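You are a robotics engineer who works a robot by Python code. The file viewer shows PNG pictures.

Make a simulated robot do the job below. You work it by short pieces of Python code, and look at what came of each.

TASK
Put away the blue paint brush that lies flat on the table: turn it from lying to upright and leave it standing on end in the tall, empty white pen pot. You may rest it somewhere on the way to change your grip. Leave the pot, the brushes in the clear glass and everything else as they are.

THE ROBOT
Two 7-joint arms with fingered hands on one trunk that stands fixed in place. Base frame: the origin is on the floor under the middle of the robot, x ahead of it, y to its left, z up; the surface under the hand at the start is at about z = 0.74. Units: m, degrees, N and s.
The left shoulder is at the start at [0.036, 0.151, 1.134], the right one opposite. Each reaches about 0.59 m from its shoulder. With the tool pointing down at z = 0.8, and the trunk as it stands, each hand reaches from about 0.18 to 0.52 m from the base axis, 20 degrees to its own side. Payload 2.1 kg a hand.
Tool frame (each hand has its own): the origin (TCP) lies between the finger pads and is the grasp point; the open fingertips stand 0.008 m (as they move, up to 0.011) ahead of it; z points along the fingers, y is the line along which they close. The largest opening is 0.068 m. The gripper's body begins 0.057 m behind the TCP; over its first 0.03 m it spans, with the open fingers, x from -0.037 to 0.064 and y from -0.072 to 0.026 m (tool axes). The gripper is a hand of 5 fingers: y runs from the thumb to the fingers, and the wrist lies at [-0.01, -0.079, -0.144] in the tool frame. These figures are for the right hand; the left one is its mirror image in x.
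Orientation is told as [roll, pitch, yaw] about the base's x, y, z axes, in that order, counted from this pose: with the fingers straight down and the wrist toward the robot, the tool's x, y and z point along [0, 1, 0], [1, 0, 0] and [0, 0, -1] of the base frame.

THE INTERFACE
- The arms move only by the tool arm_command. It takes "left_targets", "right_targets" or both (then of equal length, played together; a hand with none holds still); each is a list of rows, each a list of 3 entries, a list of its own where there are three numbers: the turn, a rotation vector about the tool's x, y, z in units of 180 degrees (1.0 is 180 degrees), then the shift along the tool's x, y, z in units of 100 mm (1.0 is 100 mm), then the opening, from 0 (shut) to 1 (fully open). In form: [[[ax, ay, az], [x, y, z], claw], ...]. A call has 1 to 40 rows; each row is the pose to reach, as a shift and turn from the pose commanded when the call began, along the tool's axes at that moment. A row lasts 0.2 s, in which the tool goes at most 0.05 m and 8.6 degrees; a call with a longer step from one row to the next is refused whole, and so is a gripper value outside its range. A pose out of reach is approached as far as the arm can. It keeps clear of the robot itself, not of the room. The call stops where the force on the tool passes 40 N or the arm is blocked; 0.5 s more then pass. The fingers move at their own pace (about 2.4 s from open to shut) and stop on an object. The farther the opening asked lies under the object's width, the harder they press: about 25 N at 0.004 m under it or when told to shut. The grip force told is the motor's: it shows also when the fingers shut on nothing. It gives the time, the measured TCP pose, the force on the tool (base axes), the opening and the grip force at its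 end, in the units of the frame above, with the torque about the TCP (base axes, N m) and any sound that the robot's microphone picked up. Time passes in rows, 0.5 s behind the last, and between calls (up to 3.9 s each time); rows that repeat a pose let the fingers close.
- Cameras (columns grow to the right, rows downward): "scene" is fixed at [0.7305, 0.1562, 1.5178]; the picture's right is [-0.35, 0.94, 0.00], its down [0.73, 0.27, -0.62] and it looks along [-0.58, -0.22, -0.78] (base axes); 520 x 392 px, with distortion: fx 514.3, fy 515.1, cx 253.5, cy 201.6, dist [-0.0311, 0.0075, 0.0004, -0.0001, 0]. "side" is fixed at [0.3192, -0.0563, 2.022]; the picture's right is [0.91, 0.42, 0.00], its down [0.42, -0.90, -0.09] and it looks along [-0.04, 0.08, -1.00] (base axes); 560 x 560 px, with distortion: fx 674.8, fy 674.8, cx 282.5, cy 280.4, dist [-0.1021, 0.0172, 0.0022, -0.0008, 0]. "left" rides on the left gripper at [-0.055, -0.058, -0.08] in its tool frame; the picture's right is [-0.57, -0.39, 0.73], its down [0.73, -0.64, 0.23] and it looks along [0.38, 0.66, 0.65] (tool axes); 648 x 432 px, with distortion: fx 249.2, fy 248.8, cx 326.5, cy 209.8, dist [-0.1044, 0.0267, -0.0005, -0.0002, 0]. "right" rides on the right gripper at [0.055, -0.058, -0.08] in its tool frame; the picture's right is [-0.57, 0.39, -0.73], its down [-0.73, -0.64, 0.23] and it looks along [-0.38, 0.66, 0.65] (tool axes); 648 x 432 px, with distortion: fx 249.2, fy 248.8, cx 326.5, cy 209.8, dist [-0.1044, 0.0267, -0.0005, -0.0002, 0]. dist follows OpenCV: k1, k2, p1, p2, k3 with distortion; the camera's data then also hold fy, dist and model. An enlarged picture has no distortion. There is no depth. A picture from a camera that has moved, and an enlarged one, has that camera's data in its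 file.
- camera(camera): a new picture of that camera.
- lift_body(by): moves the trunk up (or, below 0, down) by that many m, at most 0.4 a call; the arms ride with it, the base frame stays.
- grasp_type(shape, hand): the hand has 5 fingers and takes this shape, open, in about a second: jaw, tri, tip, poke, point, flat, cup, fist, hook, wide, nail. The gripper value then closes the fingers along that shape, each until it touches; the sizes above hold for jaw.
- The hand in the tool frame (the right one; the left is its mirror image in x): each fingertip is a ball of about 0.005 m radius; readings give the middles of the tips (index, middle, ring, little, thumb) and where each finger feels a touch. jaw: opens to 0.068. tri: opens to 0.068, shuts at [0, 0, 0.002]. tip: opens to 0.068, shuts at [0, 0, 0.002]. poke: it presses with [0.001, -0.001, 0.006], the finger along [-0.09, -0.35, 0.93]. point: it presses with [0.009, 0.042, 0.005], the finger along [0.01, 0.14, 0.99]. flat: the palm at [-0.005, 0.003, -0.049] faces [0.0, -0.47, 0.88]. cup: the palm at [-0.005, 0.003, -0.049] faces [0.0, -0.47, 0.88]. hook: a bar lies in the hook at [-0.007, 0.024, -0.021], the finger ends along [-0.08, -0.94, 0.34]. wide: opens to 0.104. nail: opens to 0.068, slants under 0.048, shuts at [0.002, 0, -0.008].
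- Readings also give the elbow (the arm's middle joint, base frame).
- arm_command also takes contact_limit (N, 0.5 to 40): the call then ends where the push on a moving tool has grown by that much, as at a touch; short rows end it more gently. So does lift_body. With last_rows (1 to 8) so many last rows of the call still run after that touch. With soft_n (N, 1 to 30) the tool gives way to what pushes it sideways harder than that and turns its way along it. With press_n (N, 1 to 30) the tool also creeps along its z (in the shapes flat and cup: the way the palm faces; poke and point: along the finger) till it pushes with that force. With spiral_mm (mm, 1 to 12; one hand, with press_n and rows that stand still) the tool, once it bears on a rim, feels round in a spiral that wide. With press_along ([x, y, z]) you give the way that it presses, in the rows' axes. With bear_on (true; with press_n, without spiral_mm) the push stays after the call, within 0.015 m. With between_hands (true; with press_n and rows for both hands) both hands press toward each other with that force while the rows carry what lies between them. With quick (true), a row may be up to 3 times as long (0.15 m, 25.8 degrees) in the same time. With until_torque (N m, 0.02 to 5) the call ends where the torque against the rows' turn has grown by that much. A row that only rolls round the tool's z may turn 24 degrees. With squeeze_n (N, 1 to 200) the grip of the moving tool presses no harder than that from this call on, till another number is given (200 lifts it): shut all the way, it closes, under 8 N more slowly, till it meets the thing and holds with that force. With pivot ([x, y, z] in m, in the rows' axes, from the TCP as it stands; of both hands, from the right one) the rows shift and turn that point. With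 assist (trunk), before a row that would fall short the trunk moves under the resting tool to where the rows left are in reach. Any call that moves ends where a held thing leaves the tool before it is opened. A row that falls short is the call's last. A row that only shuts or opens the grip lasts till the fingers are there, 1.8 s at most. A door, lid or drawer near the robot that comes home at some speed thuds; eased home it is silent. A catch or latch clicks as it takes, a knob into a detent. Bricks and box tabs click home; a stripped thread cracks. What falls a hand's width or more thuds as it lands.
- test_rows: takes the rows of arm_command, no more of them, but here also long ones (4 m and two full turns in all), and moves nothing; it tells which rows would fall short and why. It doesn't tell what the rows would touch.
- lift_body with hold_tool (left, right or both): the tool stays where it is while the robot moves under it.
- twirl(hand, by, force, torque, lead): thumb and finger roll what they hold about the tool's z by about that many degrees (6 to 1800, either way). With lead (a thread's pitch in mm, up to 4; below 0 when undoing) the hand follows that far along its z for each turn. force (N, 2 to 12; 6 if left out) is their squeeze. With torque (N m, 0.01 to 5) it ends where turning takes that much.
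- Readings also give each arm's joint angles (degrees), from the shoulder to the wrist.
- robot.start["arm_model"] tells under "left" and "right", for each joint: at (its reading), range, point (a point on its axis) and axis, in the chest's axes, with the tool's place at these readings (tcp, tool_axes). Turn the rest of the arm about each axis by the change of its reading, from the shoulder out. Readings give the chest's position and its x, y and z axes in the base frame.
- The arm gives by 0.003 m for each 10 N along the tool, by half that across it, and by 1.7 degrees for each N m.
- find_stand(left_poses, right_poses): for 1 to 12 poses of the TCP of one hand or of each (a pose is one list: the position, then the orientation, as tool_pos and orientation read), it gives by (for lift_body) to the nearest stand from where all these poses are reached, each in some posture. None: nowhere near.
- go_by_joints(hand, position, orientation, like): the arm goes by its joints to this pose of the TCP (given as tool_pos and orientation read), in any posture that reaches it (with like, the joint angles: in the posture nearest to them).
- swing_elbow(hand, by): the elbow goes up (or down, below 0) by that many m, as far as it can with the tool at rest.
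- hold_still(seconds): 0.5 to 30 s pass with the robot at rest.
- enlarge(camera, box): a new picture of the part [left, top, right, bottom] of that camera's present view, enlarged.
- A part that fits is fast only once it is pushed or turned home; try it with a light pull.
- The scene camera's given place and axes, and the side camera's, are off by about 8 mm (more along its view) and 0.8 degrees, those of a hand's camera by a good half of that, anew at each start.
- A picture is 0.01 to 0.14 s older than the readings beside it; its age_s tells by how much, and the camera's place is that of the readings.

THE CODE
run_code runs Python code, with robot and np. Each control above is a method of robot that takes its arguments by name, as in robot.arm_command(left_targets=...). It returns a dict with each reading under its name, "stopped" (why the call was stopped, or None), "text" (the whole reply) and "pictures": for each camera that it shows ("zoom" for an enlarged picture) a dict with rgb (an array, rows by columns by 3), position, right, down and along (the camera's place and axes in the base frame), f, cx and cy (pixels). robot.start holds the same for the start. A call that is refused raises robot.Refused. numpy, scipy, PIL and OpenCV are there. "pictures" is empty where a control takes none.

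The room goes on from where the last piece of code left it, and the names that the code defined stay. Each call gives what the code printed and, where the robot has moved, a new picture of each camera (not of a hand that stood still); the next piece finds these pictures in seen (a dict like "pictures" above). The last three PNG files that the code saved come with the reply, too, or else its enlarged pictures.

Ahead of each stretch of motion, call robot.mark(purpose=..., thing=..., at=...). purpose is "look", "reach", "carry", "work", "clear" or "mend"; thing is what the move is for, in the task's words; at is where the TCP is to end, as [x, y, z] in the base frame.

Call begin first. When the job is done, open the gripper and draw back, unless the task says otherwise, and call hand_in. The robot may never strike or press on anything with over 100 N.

Request:
begin()

```text
The code runs in /workdir/runs/start0.
time: 0.0
left_tool_pos: [0.3489, 0.2251, 1.1451]
left_orientation: [0.1, 0.0, 0.0]
left_force: [0.8, 0.2, -0.5]
left_ft_torque: [-0.01, -0.02, 0.03]
left_opening: 0.0678
left_grip_force: 0.1
left_shape: jaw
left_fingertips: [[-0.0036, 0.0379, 0.0019], [0.007, 0.0391, 0.0024], [0.0189, 0.0391, -0.0004], [0.0281, 0.037, -0.0135], [-0.0001, -0.0385, 0.0016]]
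left_joint angles: [82.6, 53.0, -27.3, 107.6, 67.9, -115.6, 33.8]
left_elbow: [0.179, 0.3197, 1.1261]
right_tool_pos: [0.4008, -0.1029, 1.0687]
right_orientation: [-0.1, 0.1, 0.0]
right_force: [-0.6, 0.0, -0.4]
right_ft_torque: [-0.04, -0.02, -0.02]
right_opening: 0.0678
right_grip_force: 0.1
right_shape: jaw
right_fingertips: [[0.0037, 0.0379, 0.0026], [-0.0069, 0.0394, 0.0032], [-0.0182, 0.0389, -0.0005], [-0.028, 0.0369, -0.0123], [0.0002, -0.0386, 0.0013]]
right_joint angles: [81.6, 34.9, -51.8, 105.5, 52.9, -102.8, 52.5]
right_elbow: [0.229, -0.2583, 1.1106]
trunk travel left (down, up): [-0.374, 0.529]
chest position: [0.022, 0.0013, 1.1353]
chest axes: [[0.997, -0.0003, -0.0776], [0.0002, 1.0, -0.0006], [0.0776, 0.0006, 0.997]]
at 0 s; pictures: scene, right, left, side
```

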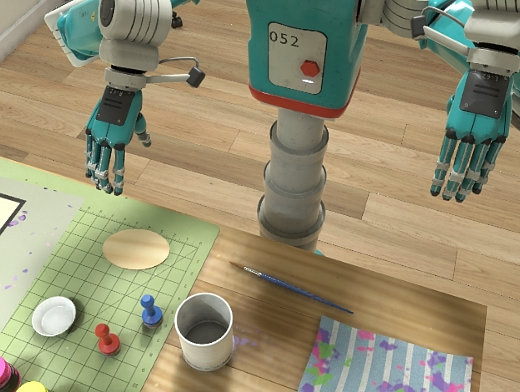

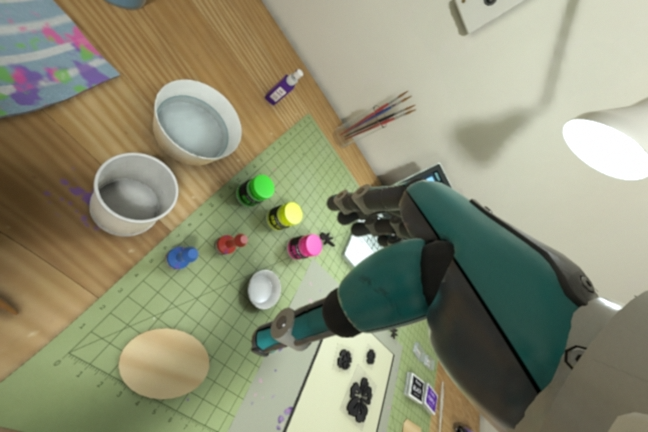

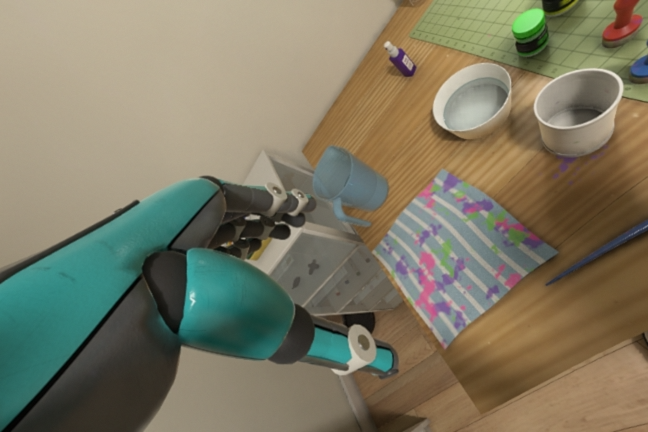

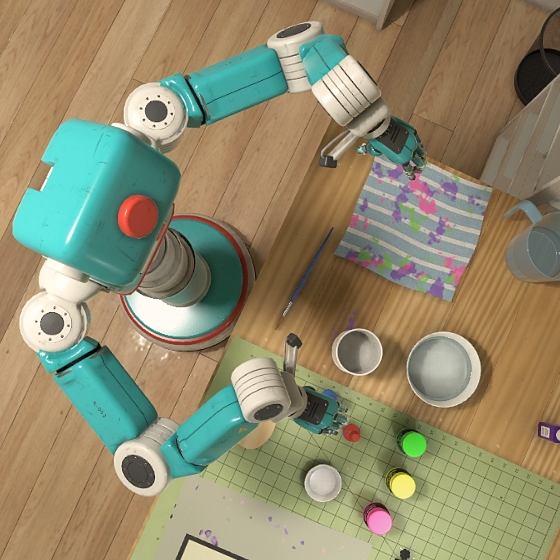

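```python
from PIL import Image
import json
print(robot.start.keys())
print(json.dumps(robot.start['arm_model'],default=str))
for k,v in robot.start['pictures'].items():
    print(k,{a:b for a,b in v.items() if a!='rgb'})
z1=robot.enlarge(camera='side',box=[255,215,395,385])
z2=robot.enlarge(camera='scene',box=[165,240,365,385])
z3=robot.enlarge(camera='left',box=[490,50,648,300])
for z in (z1,z2,z3):
    print({a:(b if a!='rgb' else b.shape) for a,b in z['pictures']['zoom'].items()})
```

```text
dict_keys(['stopped', 'text', 'time', 'left_tool_pos', 'left_orientation', 'left_force', 'left_ft_torque', 'left_opening', 'left_grip_force', 'left_shape', 'left_fingertips', 'left_joint angles', 'left_elbow', 'right_tool_pos', 'right_orientation', 'right_force', 'right_ft_torque', 'right_opening', 'right_grip_force', 'right_shape', 'right_fingertips', 'right_joint angles', 'right_elbow', 'trunk travel left (down, up)', 'chest position', 'chest axes', 'pictures', 'arm_model'])
{"left": {"at": [82.59, 53.01, -27.28, 107.59, 67.86, -115.62, 33.84], "range": [[-66.0, 170.0], [-23.0, 147.0], [-147.0, 147.0], [2.0, 144.0], [-164.0, 164.0], [-115.0, 115.0], [-172.0, 172.0]], "point": [[0.0148, 0.091, 0.0], [0.0148, 0.1501, 0.0001], [0.054, 0.2025, -0.0048], [0.1572, 0.3176, 0.005], [0.1928, 0.3022, 0.0625], [0.23, 0.233, 0.1749], [0.2666, 0.2331, 0.1338]], "axis": [[0.0, -1.0, -0.0006], [0.1245, -0.0006, 0.9922], [-0.597, -0.7988, 0.0744], [0.6474, -0.5344, -0.5435], [-0.2713, 0.5048, -0.8195], [-0.4157, -0.8294, -0.3732], [-0.6654, -0.0024, 0.7465]], "slides": [false, false, false, false, false, false, false], "tcp": [0.3208, 0.2236, 0.038], "tool_axes": [[0.0, 1.0, 0.0032], [0.9966, -0.0003, 0.0821], [0.0821, 0.0032, -0.9966]]}, "right": {"at": [81.64, 34.87, -51.82, 105.47, 52.9,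 -102.8, 52.48], "range": [[-66.0, 170.0], [-23.0, 147.0], [-147.0, 147.0], [2.0, 144.0], [-164.0, 164.0], [-115.0, 115.0], [-172.0, 172.0]], "point": [[0.0149, -0.0924, -0.0001], [0.0149, -0.1516, -0.0001], [0.0681, -0.189, -0.0077], [0.2057, -0.2601, -0.0115], [0.2483, -0.2198, 0.0255], [0.2889, -0.1137, 0.1023], [0.3254, -0.1137, 0.0612]], "axis": [[0.0, -1.0, -0.0006], [-0.1409, 0.0006, -0.99], [0.8123, -0.5716, -0.1159], [-0.2392, -0.5077, 0.8277], [0.2961, 0.7737, 0.5602], [0.5933, -0.6086, 0.5269], [0.6644, 0.0006, -0.7474]], "slides": [false, false, false, false, false, false, false], "tcp": [0.3795, -0.1037, -0.0347], "tool_axes": [[-0.0008, 1.0, 0.0], [0.9967, 0.0008, 0.0808], [0.0808, 0.0001, -0.9967]]}}
scene {'position': array([0.7305, 0.1562, 1.5178]), 'right': array([-0.3457,  0.9383,  0.    ]), 'down': array([ 0.734 ,  0.2704, -0.623 ]), 'along': array([-0.5846, -0.2154, -0.7822]), 'f': 514.3, 'cx': 253.5, 'cy': 201.6, 'fy': 515.1, 'dist': array([-0.0311,  0.0075,  0.0004, -0.0001,  0.    ]), 'model': 'radial', 'age_s': 0.053}
right {'position': array([ 0.3432, -0.048 ,  1.1489]), 'right': array([ 0.3876, -0.5653,  0.7281]), 'down': array([-0.6399, -0.7335, -0.2289]), 'along': array([ 0.6635, -0.3773, -0.6461]), 'f': 249.2, 'cx': 326.5, 'cy': 209.8, 'fy': 248.8, 'dist': array([-0.1044,  0.0267, -0.0005, -0.0002,  0.    ]), 'model': 'radial', 'age_s': 0.047}
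left {'position': array([0.2929, 0.1693, 1.2275]), 'right': array([-0.3865, -0.5659, -0.7283]), 'down': array([-0.6407,  0.7327, -0.2294]), 'along': array([ 0.6634,  0.3779, -0.6458]), 'f': 249.2, 'cx': 326.5, 'cy': 209.8, 'fy': 248.8, 'dist': array([-0.1044,  0.0267, -0.0005, -0.0002,  0.    ]), 'model': 'radial', 'age_s': 0.05}
side {'position': array([ 0.3192, -0.0563,  2.022 ]), 'right': array([0.9073, 0.4204, 0.    ]), 'down': array([ 0.4187, -0.9036, -0.0906]), 'along': array([-0.0381,  0.0822, -0.9959]), 'f': 674.8, 'cx': 282.5, 'cy': 280.4, 'fy': 674.8, 'dist': array([-0.1021,  0.0172,  0.0022, -0.0008,  0.    ]), 'model': 'radial', 'age_s': 0.027}
{'position': array([ 0.3192, -0.0563,  2.022 ]), 'right': array([0.9073, 0.4204, 0.    ]), 'down': array([ 0.4187, -0.9036, -0.0906]), 'along': array([-0.0381,  0.0822, -0.9959]), 'f': 2213.4, 'cx': 139.7, 'cy': 215.5, 'age_s': 0.027, 'rgb': (560, 560, 3)}
{'position': array([0.7305, 0.1562, 1.5178]), 'right': array([-0.3457,  0.9383,  0.    ]), 'down': array([ 0.734 ,  0.2704, -0.623 ]), 'along': array([-0.5846, -0.2154, -0.7822]), 'f': 1330.9, 'cx': 230.0, 'cy': -92.0, 'age_s': 0.053, 'rgb': (392, 520, 3)}
{'position': array([0.2929, 0.1693, 1.2275]), 'right': array([-0.3865, -0.5659, -0.7283]), 'down': array([-0.6407,  0.7327, -0.2294]), 'along': array([ 0.6634,  0.3779, -0.6458]), 'f': 390.6, 'cx': 63.3, 'cy': 278.2, 'age_s': 0.05, 'rgb': (436, 648, 3)}
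at 0 s; pictures: 002_zoom.png, 003_zoom.png, 004_zoom.png
```

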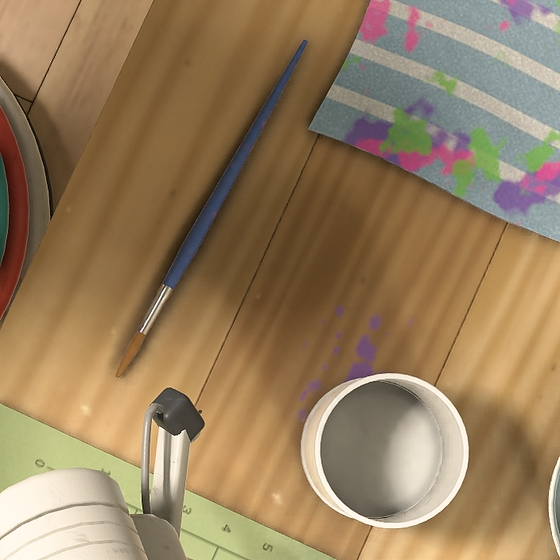

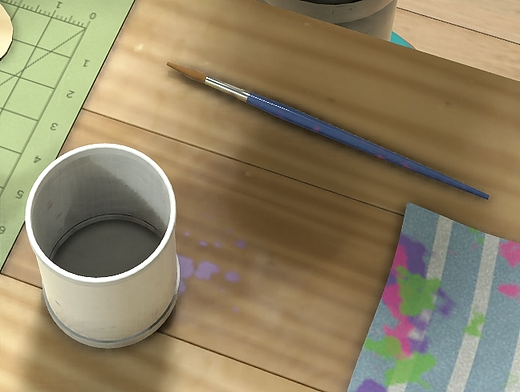

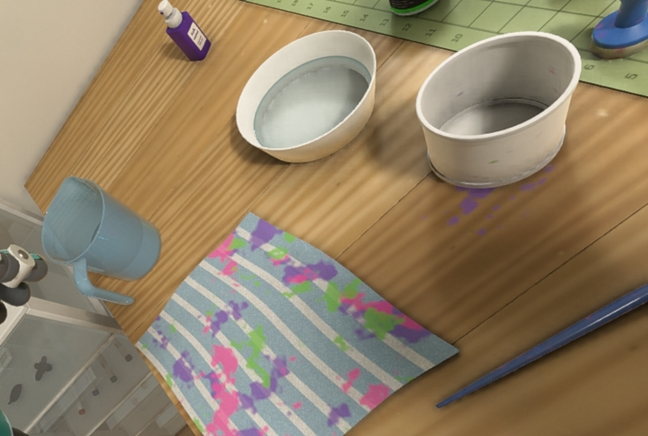

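```python
import cv2
from scipy.spatial.transform import Rotation as Rot
def ray(p,u,v):
    K=np.array([[p['f'],0,p['cx']],[0,p.get('fy',p['f']),p['cy']],[0,0,1.]])
    d=np.array(p.get('dist',np.zeros(5)),float)
    x,y=cv2.undistortPointsIter(np.array([[[u,v]]],float),K,d,None,None,(3,100,1e-9))[0,0]
    r=x*np.array(p['right'])+y*np.array(p['down'])+np.array(p['along'])
    return np.array(p['position']),r/np.linalg.norm(r)
def onz(p,u,v,z):
    o,r=ray(p,u,v); return o+r*(z-o[2])/r[2]
def proj(p,X):
    X=np.atleast_2d(X)-np.array(p['position'])
    c=np.stack([X@np.array(p[k]) for k in('right','down','along')],1)
    K=np.array([[p['f'],0,p['cx']],[0,p.get('fy',p['f']),p['cy']],[0,0,1.]])
    return cv2.projectPoints(c,np.zeros(3),np.zeros(3),K,np.array(p.get('dist',np.zeros(5)),float))[0][:,0]
def tri(*obs):
    A=np.zeros((3,3));b=np.zeros(3);rs=[]
    for p,u,v in obs:
        o,r=ray(p,u,v);M=np.eye(3)-np.outer(r,r);A+=M;b+=M@o;rs.append((o,M))
    X=np.linalg.solve(A,b)
    return X.round(4),[round(float(np.linalg.norm(M@(X-o))),4) for o,M in rs]
Z1,Z2,Z3=[z['pictures']['zoom'] for z in (z1,z2,z3)]
S=robot.start['pictures']
print('handle end',tri((Z1,305,41),(Z2,489,197),(Z3,437,406)))
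print('tip',tri((Z1,117,377),(Z2,166,64)))
print('ferrule',tri((Z1,168,287),(Z2,248,98)))
print('cloth corner',tri((Z1,309,129),(Z2,408,203),(Z3,459,351)))
for z in (0.74,0.745):
  print(onz(Z1,305,41,z),onz(Z2,489,197,z),onz(Z3,437,406,z))
  print(onz(Z1,117,377,z),onz(Z2,166,64,z))
print('rim',tri((Z1,391,450),(Z2,101,211),(Z3,499,86),(S['right'],135,187)))
z4=robot.enlarge(camera='right',box=[0,130,200,330])
z5=robot.enlarge(camera='right',box=[310,70,440,170])
z6=robot.enlarge(camera='scene',box=[220,245,365,330])
```

```text
handle end (array([0.318 , 0.1849, 0.7493]), [0.0045, 0.007, 0.0106])
tip (array([ 0.2996, -0.0444,  0.7561]), [0.0036, 0.0036])
ferrule (array([0.304 , 0.015 , 0.7534]), [0.0031, 0.0031])
cloth corner (array([0.3408, 0.1388, 0.7497]), [0.004, 0.0077, 0.0112])
[0.31485523 0.18335165 0.74      ] [0.3129895  0.17816904 0.74      ] [0.32178339 0.19550915 0.74      ]
[ 0.29764638 -0.04100872  0.74      ] [ 0.29218954 -0.05191026  0.74      ]
[0.31487218 0.18241698 0.745     ] [0.31567342 0.17802781 0.745     ] [0.32148715 0.19524034 0.745     ]
[ 0.29773045 -0.04106836  0.745     ] [ 0.29500717 -0.05057244  0.745     ]
rim (array([ 0.4489, -0.0139,  0.8404]), [0.0025, 0.0091, 0.0065, 0.0055])
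at 0 s; pictures: 005_zoom.png, 006_zoom.png, 007_zoom.png
```

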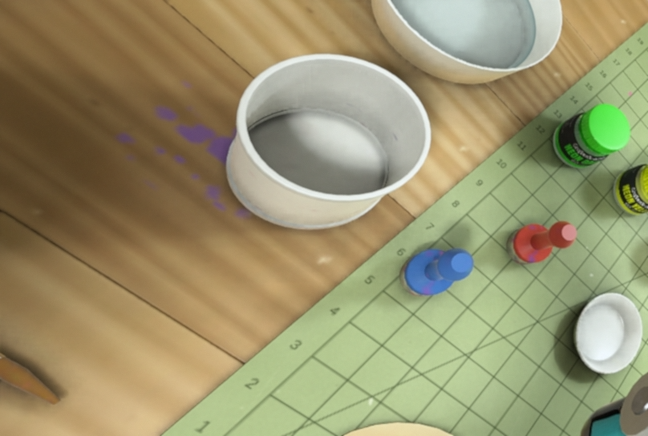

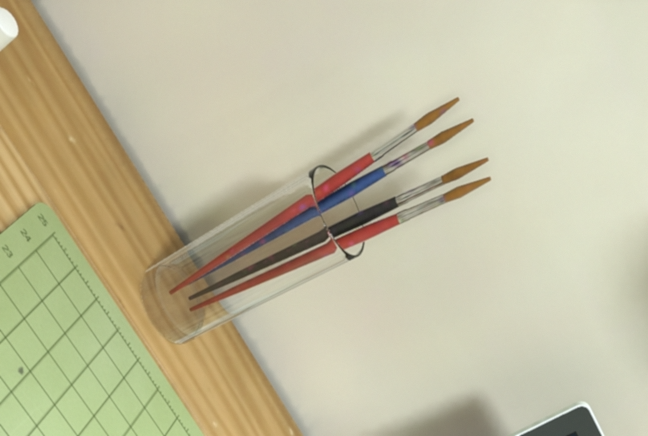

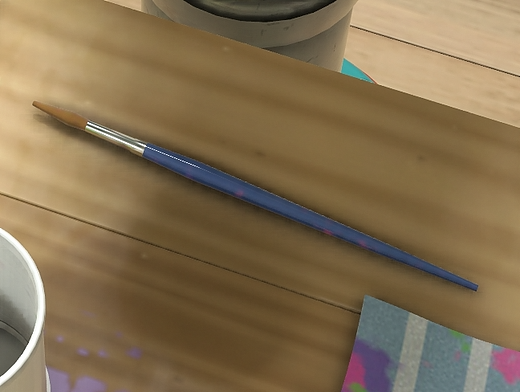

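```python
Z4,Z5,Z6=[z['pictures']['zoom'] for z in (z4,z5,z6)]
R0=np.array([[0,1,0],[1,0,0],[0,0,-1.]]).T
def Rof(o): return Rot.from_euler('xyz',o,degrees=True).as_matrix()@R0
def oof(R): return Rot.from_matrix(R@R0.T).as_euler('xyz',degrees=True)
def rows_for(p0,Rc,poses):
    out=[]
    for p,R,c in poses:
        out.append([(Rot.from_matrix(Rc.T@R).as_rotvec()/np.pi).tolist(),(Rc.T@(np.array(p)-p0)*10).tolist(),float(c)])
    return out
p0=np.array(robot.start['left_tool_pos']);Rs=Rof(robot.start['left_orientation'])
for yaw in (-5,15,30,45,60):
    r=robot.find_stand(left_poses=[[0.305,0.035,0.745,0,0,-5],[0.449,-0.014,1.02,-90,0,yaw],[0.449,-0.014,0.89,-90,0,yaw]])
    print(yaw,r['text'])
    t=robot.test_rows(left_targets=rows_for(p0,Rs,[([0.305,0.035,0.82],Rof([0,0,-5]),.4),([0.305,0.035,0.745],Rof([0,0,-5]),.4),([0.305,0.035,0.82],Rof([0,0,-5]),.4),([0.36,0.05,0.95],Rof([-45,0,yaw/2]),.4),([0.449,-0.014,1.02],Rof([-90,0,yaw]),.4),([0.449,-0.014,0.89],Rof([-90,0,yaw]),.4)]))
    print(t['text'])
z7=robot.enlarge(camera='side',box=[262,245,332,335]);Z7=z7['pictures']['zoom']
z8=robot.enlarge(camera='scene',box=[225,250,315,315]);Z8=z8['pictures']['zoom']
z9=robot.enlarge(camera='scene',box=[150,285,260,380]);Z9=z9['pictures']['zoom']
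print(Z7['f'],Z8['f'],Z9['f'])
```

```text
-5 by: -0.2
left hand would fall short: row 6 (row 6: the arm is stretched; short by 0.008 m and 0.0 degrees; the last pose is in reach with the trunk moved by -0.1 m; with assist the robot looks for a place from which the rows are in reach)
left fingertips at the last pose, as now bent (base frame): [[0.486, -0.02, 0.895], [0.487, -0.021, 0.884], [0.487, -0.018, 0.873], [0.486, -0.005, 0.863], [0.409, -0.012, 0.891]]
15 by: -0.1
every row is in reach
left fingertips at the last pose, as now bent (base frame): [[0.485, -0.007, 0.895], [0.487, -0.007, 0.884], [0.486, -0.004, 0.873], [0.481, 0.008, 0.863], [0.411, -0.026, 0.891]]
30 by: -0.1
every row is in reach
left fingertips at the last pose, as now bent (base frame): [[0.482, 0.003, 0.895], [0.484, 0.002, 0.884], [0.482, 0.005, 0.873], [0.474, 0.015, 0.863], [0.415, -0.035, 0.891]]
45 by: -0.1
left hand would fall short: row 6 (row 6: joint 7 at its end (1 is at the shoulder); short by 0.028 m and 0.0 degrees; another posture of the arm reaches the last pose; with assist the robot looks for a place from which the rows are in reach)
left fingertips at the last pose, as now bent (base frame): [[0.477, 0.011, 0.895], [0.478, 0.011, 0.884], [0.476, 0.013, 0.873], [0.465, 0.021, 0.863], [0.421, -0.043, 0.891]]
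60 by: -0.2
left hand would fall short: row 6 (row 6: joint 7 at its end (1 is at the shoulder); short by 0.044 m and 0.0 degrees; another posture of the arm reaches the last pose; with assist the robot looks for a place from which the rows are in reach)
left fingertips at the last pose, as now bent (base frame): [[0.469, 0.017, 0.895], [0.47, 0.018, 0.884], [0.468, 0.019, 0.873], [0.456, 0.024, 0.863], [0.43, -0.049, 0.891]]
4194.4 2966.7 2107.2
at 0 s; pictures: scene, side, 018_zoom.png, 019_zoom.png, 020_zoom.png
```

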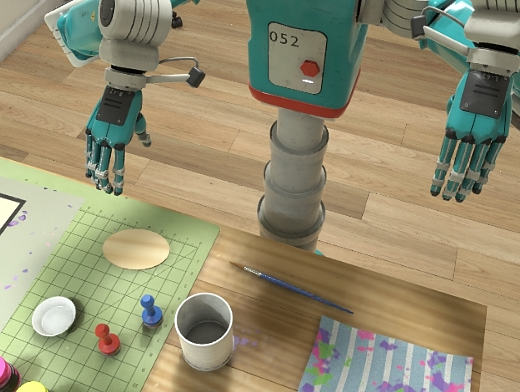

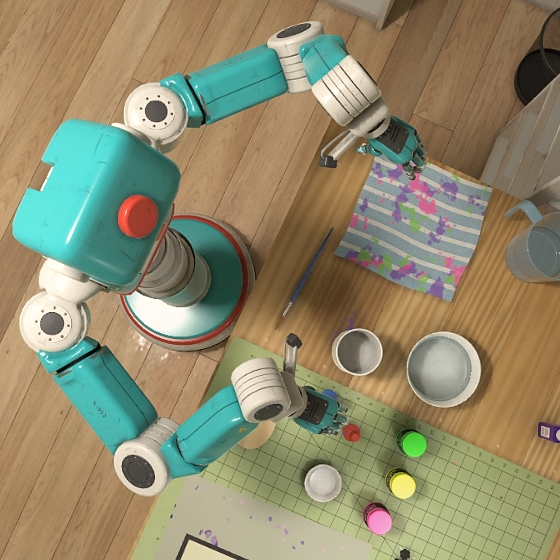

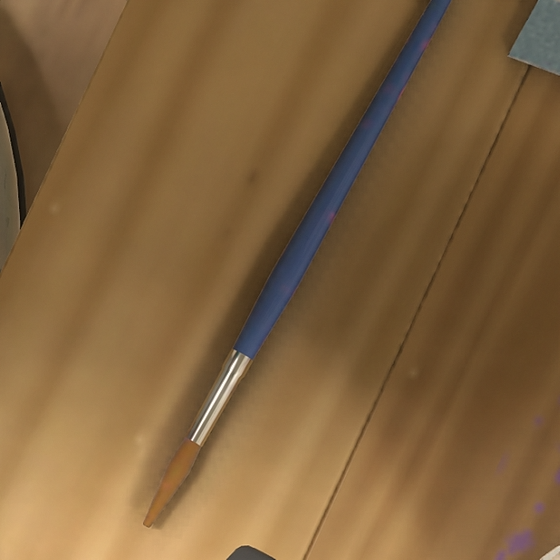

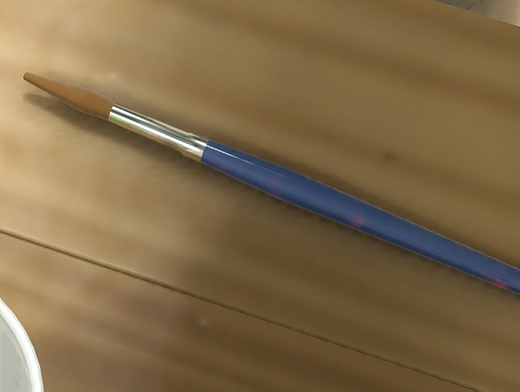

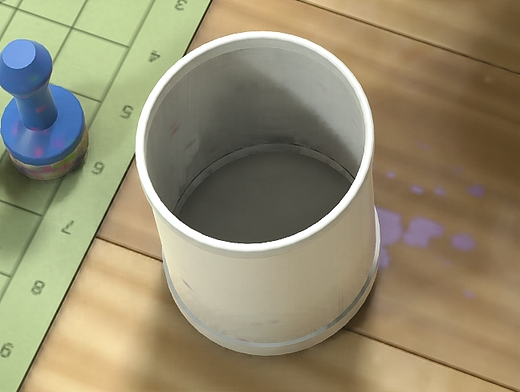

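```python
ZA=robot.enlarge(camera='side',box=[305,320,455,470])['pictures']['zoom']
ZB=robot.enlarge(camera='left',box=[490,0,648,130])['pictures']['zoom']
ZC=robot.enlarge(camera='right',box=[60,30,330,230])['pictures']['zoom']
```

```text
at 0 s; pictures: 022_zoom.png, 023_zoom.png, 024_zoom.png
```

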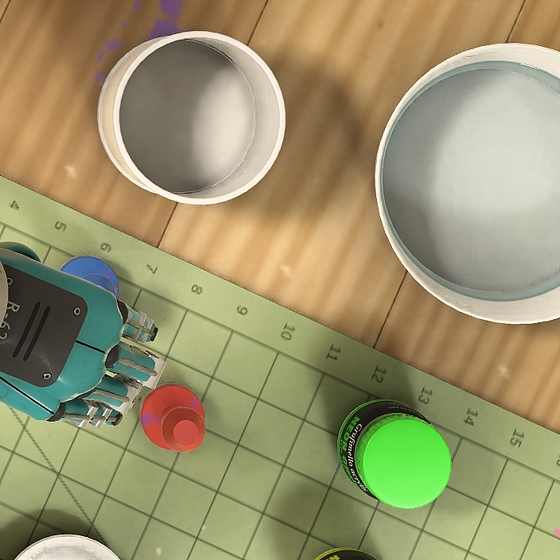

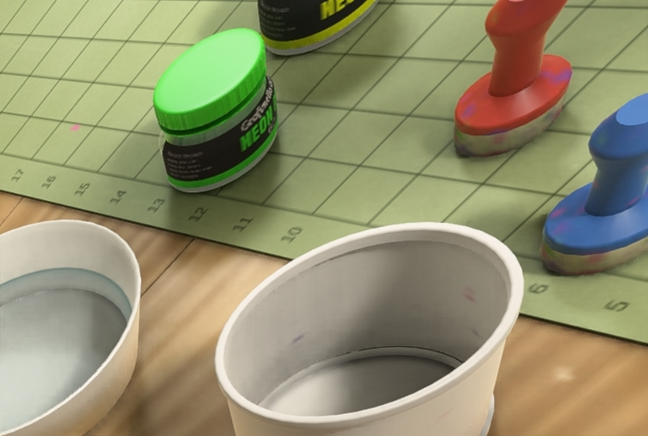

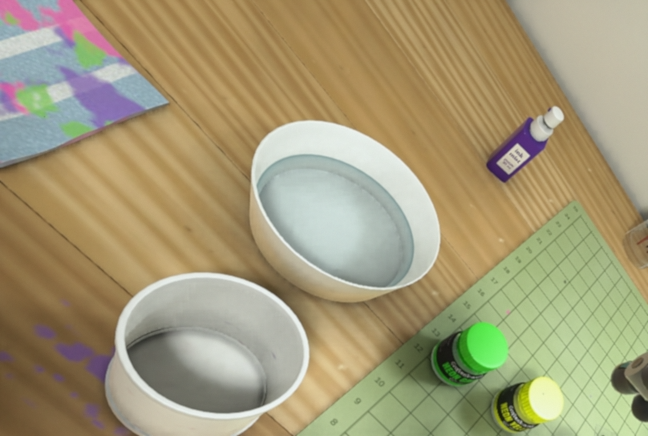

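```python
from scipy.optimize import least_squares
OBS=[]
def ob(name,*l):
    for cam,p,u,v in l: OBS.append((name,cam,p,u,v))
ob('end',('side',Z1,305,41),('scene',Z2,489,197),('left',Z3,437,406))
ob('tip',('side',Z7,147,525),('scene',Z8,24,76),('right',Z4,58,401))
ob('fer',('side',Z7,243,354),('scene',Z8,204,152))
ob('fer2',('side',Z7,195,442),('scene',Z8,110,113))
ob('cl1',('side',Z1,309,129),('scene',Z2,408,203),('left',Z3,459,351))
ob('cl2',('side',S['side'],452,301),('left',Z3,250,211),('right',ZC,170,102))
ob('s1',('scene',Z2,84,109),('right',Z4,246,363))
ob('s2',('scene',Z9,94,237),('right',Z4,415,219),('side',ZA,158,248))
ob('s3',('side',ZA,374,347),('left',ZB,195,238))
ob('fleck',('side',ZA,71,172),('left',ZB,563,375),('right',Z4,325,260))
ob('pink',('left',ZB,74,128),('right',ZC,509,314))
ob('green',('side',ZA,407,464),('left',ZB,209,70),('right',Z4,607,127))
ob('red',('side',ZA,186,433),('right',Z4,569,232),('scene',S['scene'],101,329))
ob('blue',('scene',Z9,20,55),('right',Z4,461,262),('left',ZB,636,110))
RIM=[('side',ZA,[(199,31),(286,118),(200,204),(113,118),(260,57),(261,179)]),
     ('scene',Z9,[(257,31),(374,140),(255,254),(136,143)]),
     ('right',Z4,[(327,54),(431,137),(345,201),(236,118)]),
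     ('left',ZB,[(430,223),(523,285),(312,428),(215,362)])]
CAMS=['side','scene','left','right']
SIG={'side':(0.006,0.6),'scene':(0.006,0.6),'left':(0.0035,0.35),'right':(0.0035,0.35)}
def fix(p,e):
    A=np.stack([p['right'],p['down'],p['along']],1)
    q=dict(p);q['position']=np.array(p['position'])+A@e[:3]
    B=A@Rot.from_rotvec(e[3:]).as_matrix()
    q['right'],q['down'],q['along']=B.T
    return q
KNOWN=[]
TZ=[0.74,0.004]
def BA():
    names=sorted({o[0] for o in OBS})
    X0=[tri(*[(p,u,v) for n,c,p,u,v in OBS if n==k])[0] for k in names]
    x0=np.r_[np.zeros(24),0.449,-0.014,0.84,0.042,0.74,np.ravel(X0)]
    def res(x):
        E={c:x[6*i:6*i+6] for i,c in enumerate(CAMS)};P=dict(zip(names,x[29:].reshape(-1,3)));r=[]
        for c in CAMS:
            r+=list(E[c][:3]/(SIG[c][0]*np.array([1,1,1.6])))+list(np.degrees(E[c][3:])/SIG[c][1])
        for n,c,p,u,v in OBS:
            s=max(1.2,0.4*p['f']/S[c]['f'])
            r+=list((proj(fix(p,E[c]),P[n])[0]-[u,v])/s)
        for X,c,p,u,v,s in KNOWN:
            r+=list((proj(fix(p,E[c]),X)[0]-[u,v])/s)
        for c,p,l in RIM:
            for u,v in l:
                r.append((np.linalg.norm(onz(fix(p,E[c]),u,v,x[26])[:2]-x[24:26])-x[27])/0.0008)
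        for n in names:
            if n in('s1','s2','s3','fleck') or n.startswith('t_'): r.append((P[n][2]-x[28])/0.001)
        r.append((P['fer'][2]-x[28]-0.0055)/0.001)
        r.append((x[28]-TZ[0])/TZ[1])
        return np.array(r)
    s=least_squares(res,x0,loss='soft_l1',x_scale=0.01,diff_step=None)
    x=s.x;sd=np.sqrt(np.diag(np.linalg.inv(s.jac.T@s.jac)))
    E={c:x[6*i:6*i+6] for i,c in enumerate(CAMS)};P=dict(zip(names,x[29:].reshape(-1,3)))
    print('cost',s.cost,'max',np.abs(s.fun).max())
    for c in CAMS: print(c,(E[c][:3]*1000).round(1),np.degrees(E[c][3:]).round(2))
    print('rim',x[24:28].round(4),sd[24:28].round(4),'table',x[28].round(4),sd[28].round(4))
    for n,d in zip(names,sd[29:].reshape(-1,3)): print(n,P[n].round(4),d.round(4))
    return E,P,x[24:29]
E,P,POT=BA()
```

```text
cost 13.506942961482205 max 2.2218026159395285
side [ 0.4 -1.2 -1.7] [0.27 0.28 0.12]
scene [6.3 2.6 5. ] [-0.51  0.51 -0.13]
left [ 2.7 -1.2  0.2] [-0.08  0.35  0.31]
right [ 3.  -1.1 -8.4] [ 0.17  0.02 -0.02]
rim [ 0.4511 -0.0078  0.8369  0.0413] [0.0039 0.0035 0.0034 0.0004] table 0.7386 0.0039
blue [ 0.4442 -0.1047  0.8204] [0.004  0.0038 0.0037]
cl1 [0.3412 0.1465 0.7423] [0.004  0.0038 0.0048]
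cl2 [0.5857 0.1566 0.7432] [0.0048 0.004  0.0054]
end [0.3181 0.1933 0.7396] [0.004  0.0039 0.0051]
fer [0.3055 0.0277 0.744 ] [0.0041 0.0038 0.004 ]
fer2 [ 0.3033 -0.0028  0.7448] [0.0041 0.0038 0.0046]
fleck [ 0.4138 -0.0567  0.7383] [0.0041 0.0038 0.004 ]
green [ 0.6138 -0.1168  0.8039] [0.0046 0.0039 0.0039]
pink [ 0.7254 -0.1246  0.7297] [0.0068 0.0048 0.0066]
red [ 0.5092 -0.1467  0.8175] [0.0043 0.0039 0.0043]
s1 [ 0.349  -0.0733  0.7387] [0.0041 0.0039 0.004 ]
s2 [ 0.4699 -0.0739  0.7387] [0.0042 0.0039 0.0039]
s3 [ 0.5914 -0.0732  0.7389] [0.0047 0.004  0.004 ]
tip [ 0.3008 -0.0314  0.7456] [0.0041 0.0038 0.0045]
at 0 s; pictures: none, as the robot has not moved
```

```python
def show(r):
    print('stopped:',r['stopped'])
    print('\n'.join(l for l in r['text'].split('\n') if not l.startswith('right_')))
def ease(n):
    t=np.arange(1,n+1)/n; return t*t*(3-2*t)
def slerp(Ra,Rb,s): return Ra@Rot.from_rotvec(s*Rot.from_matrix(Ra.T@Rb).as_rotvec()).as_matrix()
def bez(pts,s):
    pts=[np.array(p,float) for p in pts]
    while len(pts)>1: pts=[a*(1-s)+b*s for a,b in zip(pts,pts[1:])]
    return pts[0]
def cur(r): return np.array(r['left_tool_pos']),Rof(r['left_orientation'])
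Rg=Rof([0,0,-4.4]);pre=np.array([0.307,0.047,0.78])
robot.mark(purpose='reach',thing='blue paint brush',at=[0.307,0.047,0.744])
r=robot.grasp_type(shape='nail',hand='left');show(r)
p,R=cur(r)
poses=[(bez([p,[0.307,0.047,0.92],pre],s),slerp(R,Rg,s),1+(0.36-1)*s) for s in ease(15)]
r=robot.arm_command(left_targets=rows_for(p,R,poses));show(r)
```

```text
stopped: None
time: 0.9
left_tool_pos: [0.3485, 0.2253, 1.1456]
left_orientation: [0.1, 0.1, 0.0]
left_force: [-0.6, 0.0, 0.4]
left_ft_torque: [0.01, -0.03, -0.03]
left_opening: 0.0678
left_grip_force: 0.0
left_shape: nail
left_fingertips: [[-0.0001, 0.0372, -0.0001], [0.0058, -0.0013, -0.0284], [0.0171, -0.0041, -0.0324], [0.0242, -0.0062, -0.0364], [-0.0003, -0.038, -0.0007]]
left_joint angles: [82.7, 53.0, -27.3, 107.5, 67.9, -115.8, 33.8]
left_elbow: [0.179, 0.3197, 1.1261]
trunk travel left (down, up): [-0.374, 0.529]
chest position: [0.022, 0.0013, 1.1353]
chest axes: [[0.997, 0.0, -0.0776], [-0.0001, 1.0, -0.0006], [0.0776, 0.0006, 0.997]]
stopped: None
time: 5.2
left_tool_pos: [0.3072, 0.0463, 0.7805]
left_orientation: [0.2, -0.1, -4.7]
left_force: [-0.3, 0.6, 0.0]
left_ft_torque: [0.01, 0.01, -0.02]
left_opening: 0.0221
left_grip_force: 0.0
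left_shape: nail
left_fingertips: [[-0.0009, 0.0172, -0.0075], [0.0062, -0.0022, -0.0309], [0.0169, -0.0044, -0.0367], [0.0239, -0.005, -0.0406], [0.0003, -0.0175, -0.0085]]
left_joint angles: [38.1, 32.2, -79.7, 105.8, 2.8, -70.9, 76.7]
left_elbow: [0.1522, 0.2444, 0.973]
left joints allow a turn about the tool's z of: [60.0, -150.0]
trunk travel left (down, up): [-0.374, 0.529]
chest position: [0.0216, -0.0001, 1.135]
chest axes: [[0.997, 0.0, -0.0775], [0.0, 1.0, 0.0002], [0.0775, -0.0002, 0.997]]
at 5 s; pictures: scene, left, side
```

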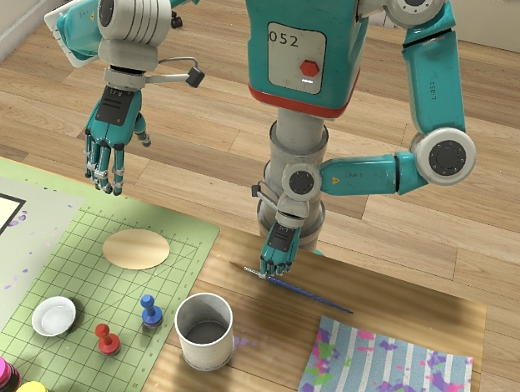

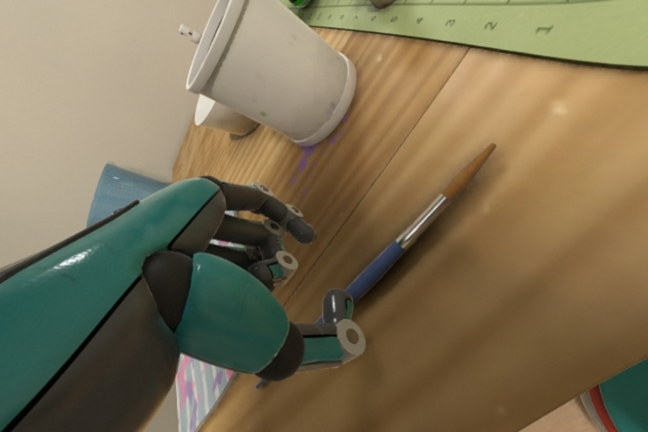

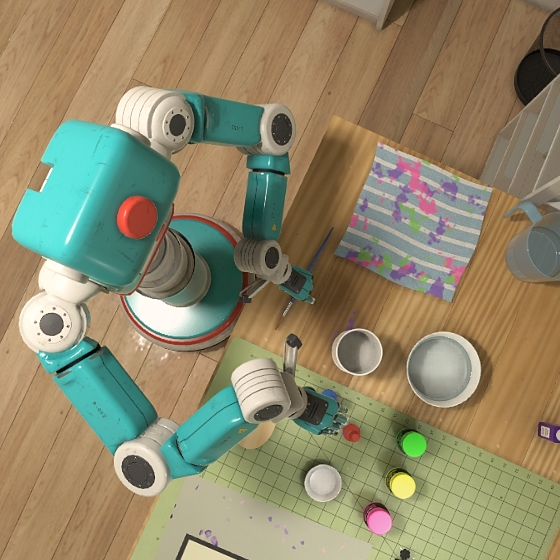

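```python
L1=seen['left'];r1=r
ZD=robot.enlarge(camera='left',box=[245,195,425,395])['pictures']['zoom']
ZE=robot.enlarge(camera='left',box=[370,30,590,260])['pictures']['zoom']
ZF=robot.enlarge(camera='scene',box=[225,225,325,300])['pictures']['zoom']
p,R=cur(r)
tips=p+np.array(r['left_fingertips'])@R.T
print(tips)
print(proj(ZD,tips[[0,4]]),proj(fix(ZD,E['left']),tips[[0,4]]))
print(proj(ZF,tips),proj(fix(ZF,E['scene']),tips))
for n in ('tip','fer2','fer','s1','end'): print(n,proj(fix(ZE,E['left']),P[n]),proj(fix(ZD,E['left']),P[n]))
```

```text
[[0.32425321 0.04396867 0.78802682]
 [0.30545279 0.0525563  0.81141757]
 [0.30412512 0.06338118 0.81725103]
 [0.30409276 0.07039375 0.82117439]
 [0.28976624 0.04800456 0.78897044]]
[[279.14741613  68.83636295]
 [336.93774173 200.35126731]] [[264.50415255  73.73635752]
 [320.30236045 206.43009447]]
[[260.75499412 284.25583863]
 [309.2476142  204.22288554]
 [345.16237128 201.15589996]
 [367.93842801 201.08102736]
 [307.61404045 197.54273094]] [[216.27871056 253.8048394 ]
 [264.97306151 173.49143312]
 [300.8969835  170.41169118]
 [323.65342998 170.32937552]
 [263.99026817 167.00360003]]
tip [[325.80799605 236.04830781]] [[650.2942241  -94.95368043]]
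fer2 [[240.39984376 323.44078252]] [[548.29903658   9.41120286]]
fer [[166.65187347 400.64798367]] [[460.22854381 101.61274038]]
s1 [[291.71203433  61.49022408]] [[ 609.5765184  -303.41252195]]
end [[-74.67729669 651.98768838]] [[172.0310673  401.76488774]]
at 5 s; pictures: 028_zoom.png, 029_zoom.png, 030_zoom.png
```

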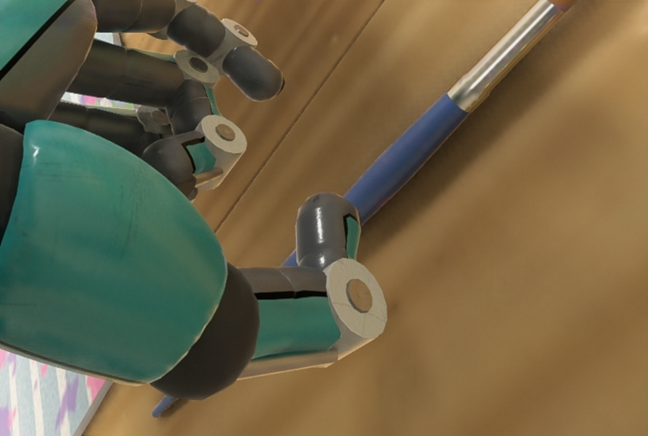

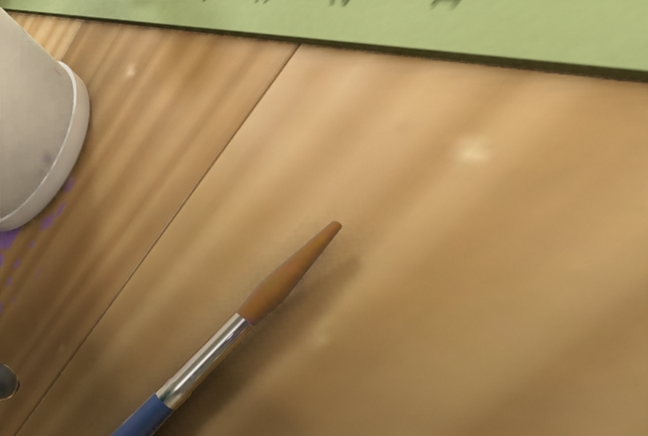

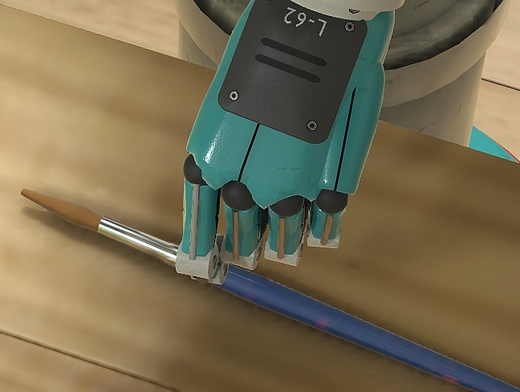

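```python
ob('tip',('left',ZE,337,224));ob('fer2',('left',ZE,246,319));ob('fer',('left',ZE,166,401));ob('s1',('left',ZE,300,43));ob('end',('left',ZD,156,415));ob('fleck',('left',ZE,130,69))
ob('t_fl2',('left',ZE,473,151),('side',Z1,85,409))
KNOWN+= [(tips[0],'left',ZD,263,80,3),(tips[4],'left',ZD,324,217,4)]
E,P,POT=BA()
ax=P['fer']-P['end'];print(np.linalg.norm(ax),np.linalg.norm(P['tip']-P['end']),np.degrees(np.arctan2(ax[0],-ax[1])))
ax/=np.linalg.norm(ax);print(P['end']+ax*0.148)
```

```text
cost 17.968009367324065 max 3.126581273235289
side [ 2.1 -0.9  5.1] [0.23 0.13 0.23]
scene [5.6 3.7 9.1] [-0.2   0.48 -0.06]
left [ 1.2 -1.8  3.6] [0.1  1.09 0.2 ]
right [ 4.4 -0.6 -9.3] [ 0.01 -0.02 -0.14]
rim [ 0.449  -0.0094  0.8407  0.0409] [0.0018 0.0014 0.0023 0.0003] table 0.7443 0.002
blue [ 0.4421 -0.1053  0.8252] [0.0019 0.0017 0.0024]
cl1 [0.3402 0.1433 0.7482] [0.0018 0.0016 0.0028]
cl2 [0.5814 0.1525 0.7484] [0.0028 0.0021 0.0041]
end [0.3173 0.1896 0.7456] [0.0017 0.0016 0.002 ]
fer [0.3043 0.0258 0.7497] [0.0016 0.0014 0.002 ]
fer2 [ 0.302  -0.0046  0.7501] [0.0016 0.0014 0.0022]
fleck [ 0.4114 -0.0581  0.7444] [0.0018 0.0014 0.0019]
green [ 0.6097 -0.1178  0.8083] [0.0024 0.0019 0.0025]
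pink [ 0.7171 -0.1251  0.7372] [0.0047 0.0031 0.005 ]
red [ 0.5061 -0.1473  0.8219] [0.0022 0.0017 0.0034]
s1 [ 0.3471 -0.0749  0.7442] [0.0018 0.0014 0.002 ]
s2 [ 0.4671 -0.0751  0.7443] [0.002  0.0015 0.0022]
s3 [ 0.5869 -0.0749  0.7445] [0.0022 0.0018 0.0022]
t_fl2 [ 0.2908 -0.0575  0.7447] [0.0016 0.0015 0.0022]
tip [ 0.2996 -0.033   0.7515] [0.0016 0.0014 0.0022]
0.1643246871778629 0.22342704026343416 -4.523478391207886
[0.30563222 0.04211009 0.74927549]
at 5 s; pictures: none, as the robot has not moved
```

```python
g=np.array([0.3058,0.044,0.748])
robot.mark(purpose='reach',thing='blue paint brush',at=[0.3058,0.044,0.742])
poses=[(pre+(g-pre)*s,Rg,0.36) for s in ease(4)]
r=robot.arm_command(left_targets=rows_for(pre,Rg,poses),contact_limit=4);show(r)
r=robot.arm_command(left_targets=[[[0,0,0],[0,0,0],0.36]]*4,press_n=3);show(r)
ZG=robot.enlarge(camera='left',box=[245,175,425,375])['pictures']['zoom']
```

```text
stopped: None
time: 6.9
left_tool_pos: [0.3056, 0.0425, 0.7489]
left_orientation: [0.2, -0.1, -4.7]
left_force: [0.4, -1.1, -0.6]
left_ft_torque: [-0.03, -0.05, -0.02]
left_opening: 0.0221
left_grip_force: 0.0
left_shape: nail
left_fingertips: [[-0.0009, 0.0172, -0.0075], [0.0062, -0.0022, -0.0309], [0.0169, -0.0044, -0.0367], [0.0239, -0.005, -0.0406], [0.0003, -0.0175, -0.0085]]
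left_joint angles: [35.2, 28.6, -80.6, 96.3, -1.4, -64.6, 78.5]
left_elbow: [0.1462, 0.2335, 0.9612]
left joints allow a turn about the tool's z of: [70.0, -120.0]
trunk travel left (down, up): [-0.374, 0.529]
chest position: [0.0216, -0.0002, 1.135]
chest axes: [[0.997, 0.0, -0.0775], [0.0, 1.0, 0.0003], [0.0775, -0.0003, 0.997]]
stopped: None
time: 8.1
left_tool_pos: [0.3072, 0.0436, 0.7452]
left_orientation: [0.2, -0.1, -4.7]
left_force: [0.0, 0.0, 1.2]
left_mean force: [0.16, -0.24, -0.1]
left_ft_torque: [0.01, -0.01, -0.04]
left_opening: 0.0221
left_grip_force: 0.1
left_shape: nail
left_fingertips: [[-0.0009, 0.0172, -0.0075], [0.0062, -0.0022, -0.0309], [0.0169, -0.0044, -0.0367], [0.0239, -0.005, -0.0406], [0.0003, -0.0175, -0.0085]]
left_joint angles: [35.0, 28.2, -80.6, 95.1, -1.7, -63.7, 78.6]
left_elbow: [0.1469, 0.2303, 0.96]
left joints allow a turn about the tool's z of: [70.0, -120.0]
trunk travel left (down, up): [-0.374, 0.529]
chest position: [0.0216, -0.0003, 1.135]
chest axes: [[0.997, 0.0, -0.0775], [0.0, 1.0, 0.0003], [0.0775, -0.0003, 0.997]]
at 8 s; pictures: scene, left, side, 033_zoom.png
```

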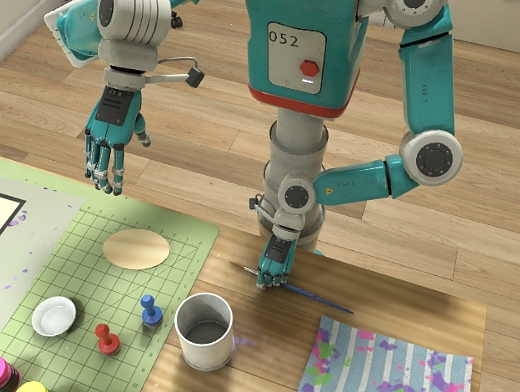

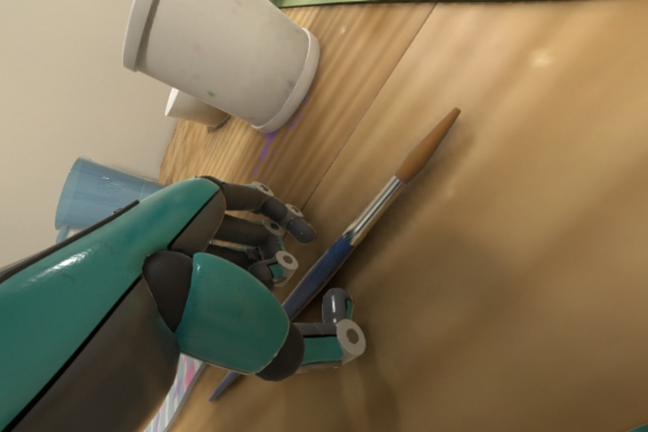

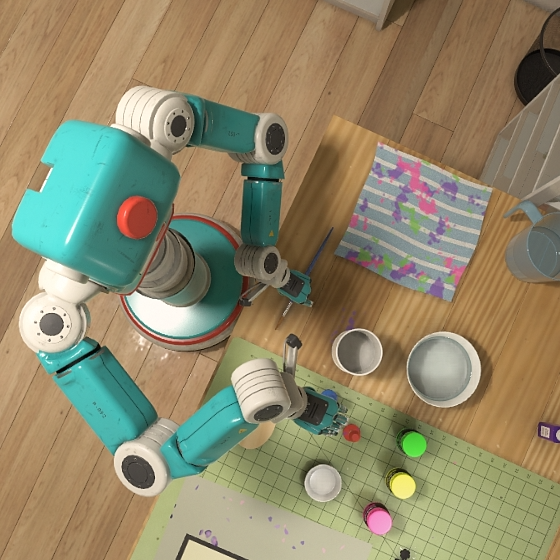

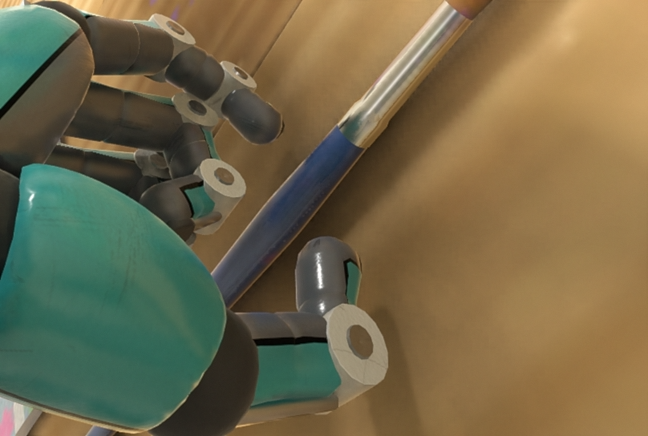

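```python
L2=seen['left'];r2=r
r=robot.arm_command(left_targets=[[[0,0,0],[0,0,0],0.36]]*7,press_n=3);show(r)
if r['left_mean force'][2]>1.0 or r['left_force'][2]>2.2:
    r=robot.arm_command(left_targets=[[[0,0,0],[0,0,0],0.0]]*8,press_n=3,squeeze_n=5);show(r)
ZH=robot.enlarge(camera='left',box=[245,175,425,375])['pictures']['zoom']
```

```text
stopped: None
time: 9.7
left_tool_pos: [0.3068, 0.0443, 0.7393]
left_orientation: [0.2, -0.1, -4.7]
left_force: [0.1, -0.7, -0.6]
left_mean force: [0.14, 0.07, -0.05]
left_ft_torque: [-0.01, -0.01, -0.03]
left_opening: 0.0221
left_grip_force: 0.1
left_shape: nail
left_fingertips: [[-0.0009, 0.0172, -0.0075], [0.0062, -0.0022, -0.0309], [0.0169, -0.0044, -0.0367], [0.0239, -0.005, -0.0406], [0.0003, -0.0175, -0.0085]]
left_joint angles: [34.4, 27.5, -80.7, 93.1, -2.5, -62.3, 79.1]
left_elbow: [0.1438, 0.2299, 0.9566]
left joints allow a turn about the tool's z of: [70.0, -110.0]
trunk travel left (down, up): [-0.374, 0.529]
chest position: [0.0216, -0.0002, 1.135]
chest axes: [[0.997, 0.0, -0.0775], [0.0, 1.0, 0.0003], [0.0775, -0.0003, 0.997]]
at 10 s; pictures: scene, left, side, 036_zoom.png
```

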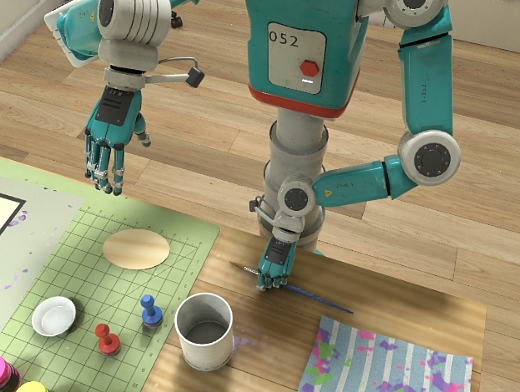

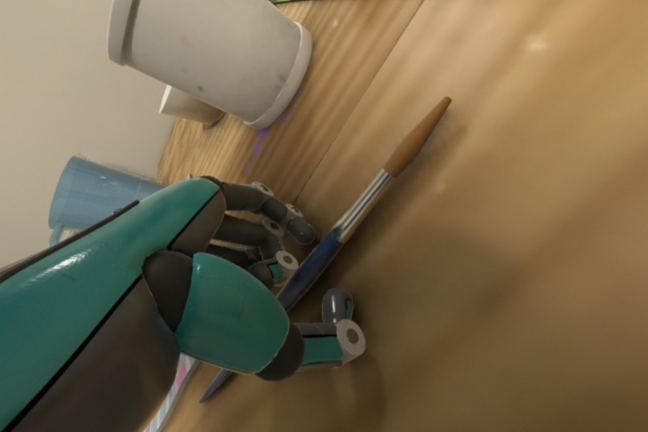

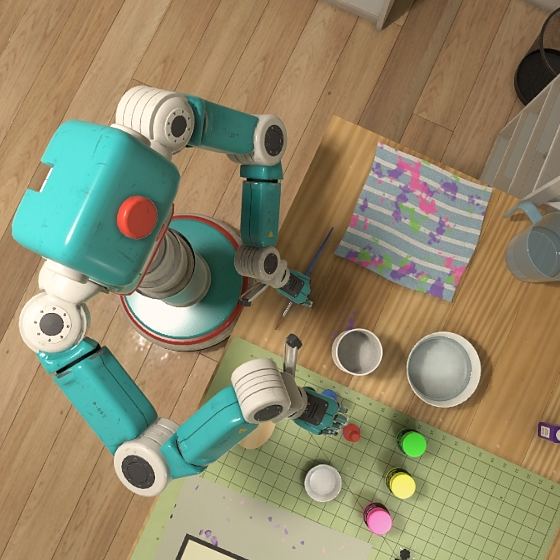

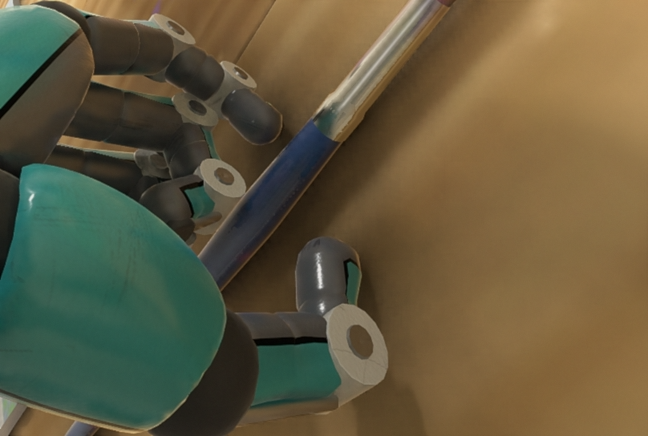

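```python
L3=seen['left'];r3=r
r=robot.arm_command(left_targets=[[[0,0,0],[0,0,0],0.36]]*7,press_n=3);show(r)
if r['left_mean force'][2]>0.8 or r['left_force'][2]>2.0:
    rc=r
    r=robot.arm_command(left_targets=[[[0,0,0],[0,0,0],0.0]]*6,press_n=3,squeeze_n=5);show(r)
ZI=robot.enlarge(camera='left',box=[245,175,425,375])['pictures']['zoom']
```

```text
stopped: None
time: 11.4
left_tool_pos: [0.3066, 0.0439, 0.7369]
left_orientation: [0.2, -0.2, -4.7]
left_force: [-0.4, 0.1, 2.8]
left_mean force: [-0.4, -0.63, 2.56]
left_ft_torque: [-0.03, -0.06, -0.03]
left_opening: 0.0238
left_grip_force: 0.0
left_shape: nail
left_fingertips: [[-0.0013, 0.0157, -0.0077], [0.0062, -0.0022, -0.0309], [0.0169, -0.0044, -0.0367], [0.0239, -0.005, -0.0406], [-0.0001, -0.0176, -0.0075]]
left_touch: [[-0.0028, 0.0145, -0.0038], -, -, -, -]
left_joint angles: [34.4, 27.5, -80.7, 92.5, -2.6, -61.7, 79.1]
left_elbow: [0.1453, 0.2293, 0.959]
left joints allow a turn about the tool's z of: [70.0, -110.0]
trunk travel left (down, up): [-0.374, 0.529]
chest position: [0.0212, -0.0003, 1.135]
chest axes: [[0.997, 0.0001, -0.0771], [0.0, 1.0, 0.0004], [0.0771, -0.0004, 0.997]]
stopped: None
time: 13.8
left_tool_pos: [0.3064, 0.0441, 0.7373]
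left_orientation: [0.2, -0.1, -4.7]
left_force: [-0.8, 0.2, 3.0]
left_mean force: [0.03, 0.33, 2.32]
left_ft_torque: [0.02, 0.02, 0.01]
left_opening: 0.0038
left_grip_force: 5.5
left_shape: nail
left_fingertips: [[-0.0024, 0.0036, -0.0083], [0.0057, -0.0036, -0.0358], [0.0154, -0.0045, -0.0412], [0.0242, -0.0055, -0.045], [-0.0011, -0.0108, -0.0083]]
left_touch: [[-0.0031, 0.001, -0.0075], -, -, -, [-0.0007, -0.0075, -0.0081]]
left_joint angles: [34.3, 27.3, -80.7, 92.3, -2.6, -61.7, 79.1]
left_elbow: [0.1453, 0.2293, 0.959]
left joints allow a turn about the tool's z of: [70.0, -110.0]
trunk travel left (down, up): [-0.374, 0.529]
chest position: [0.0211, -0.0002, 1.135]
chest axes: [[0.997, 0.0, -0.0771], [0.0, 1.0, 0.0003], [0.0771, -0.0002, 0.997]]
at 14 s; pictures: scene, left, side, 040_zoom.png
```

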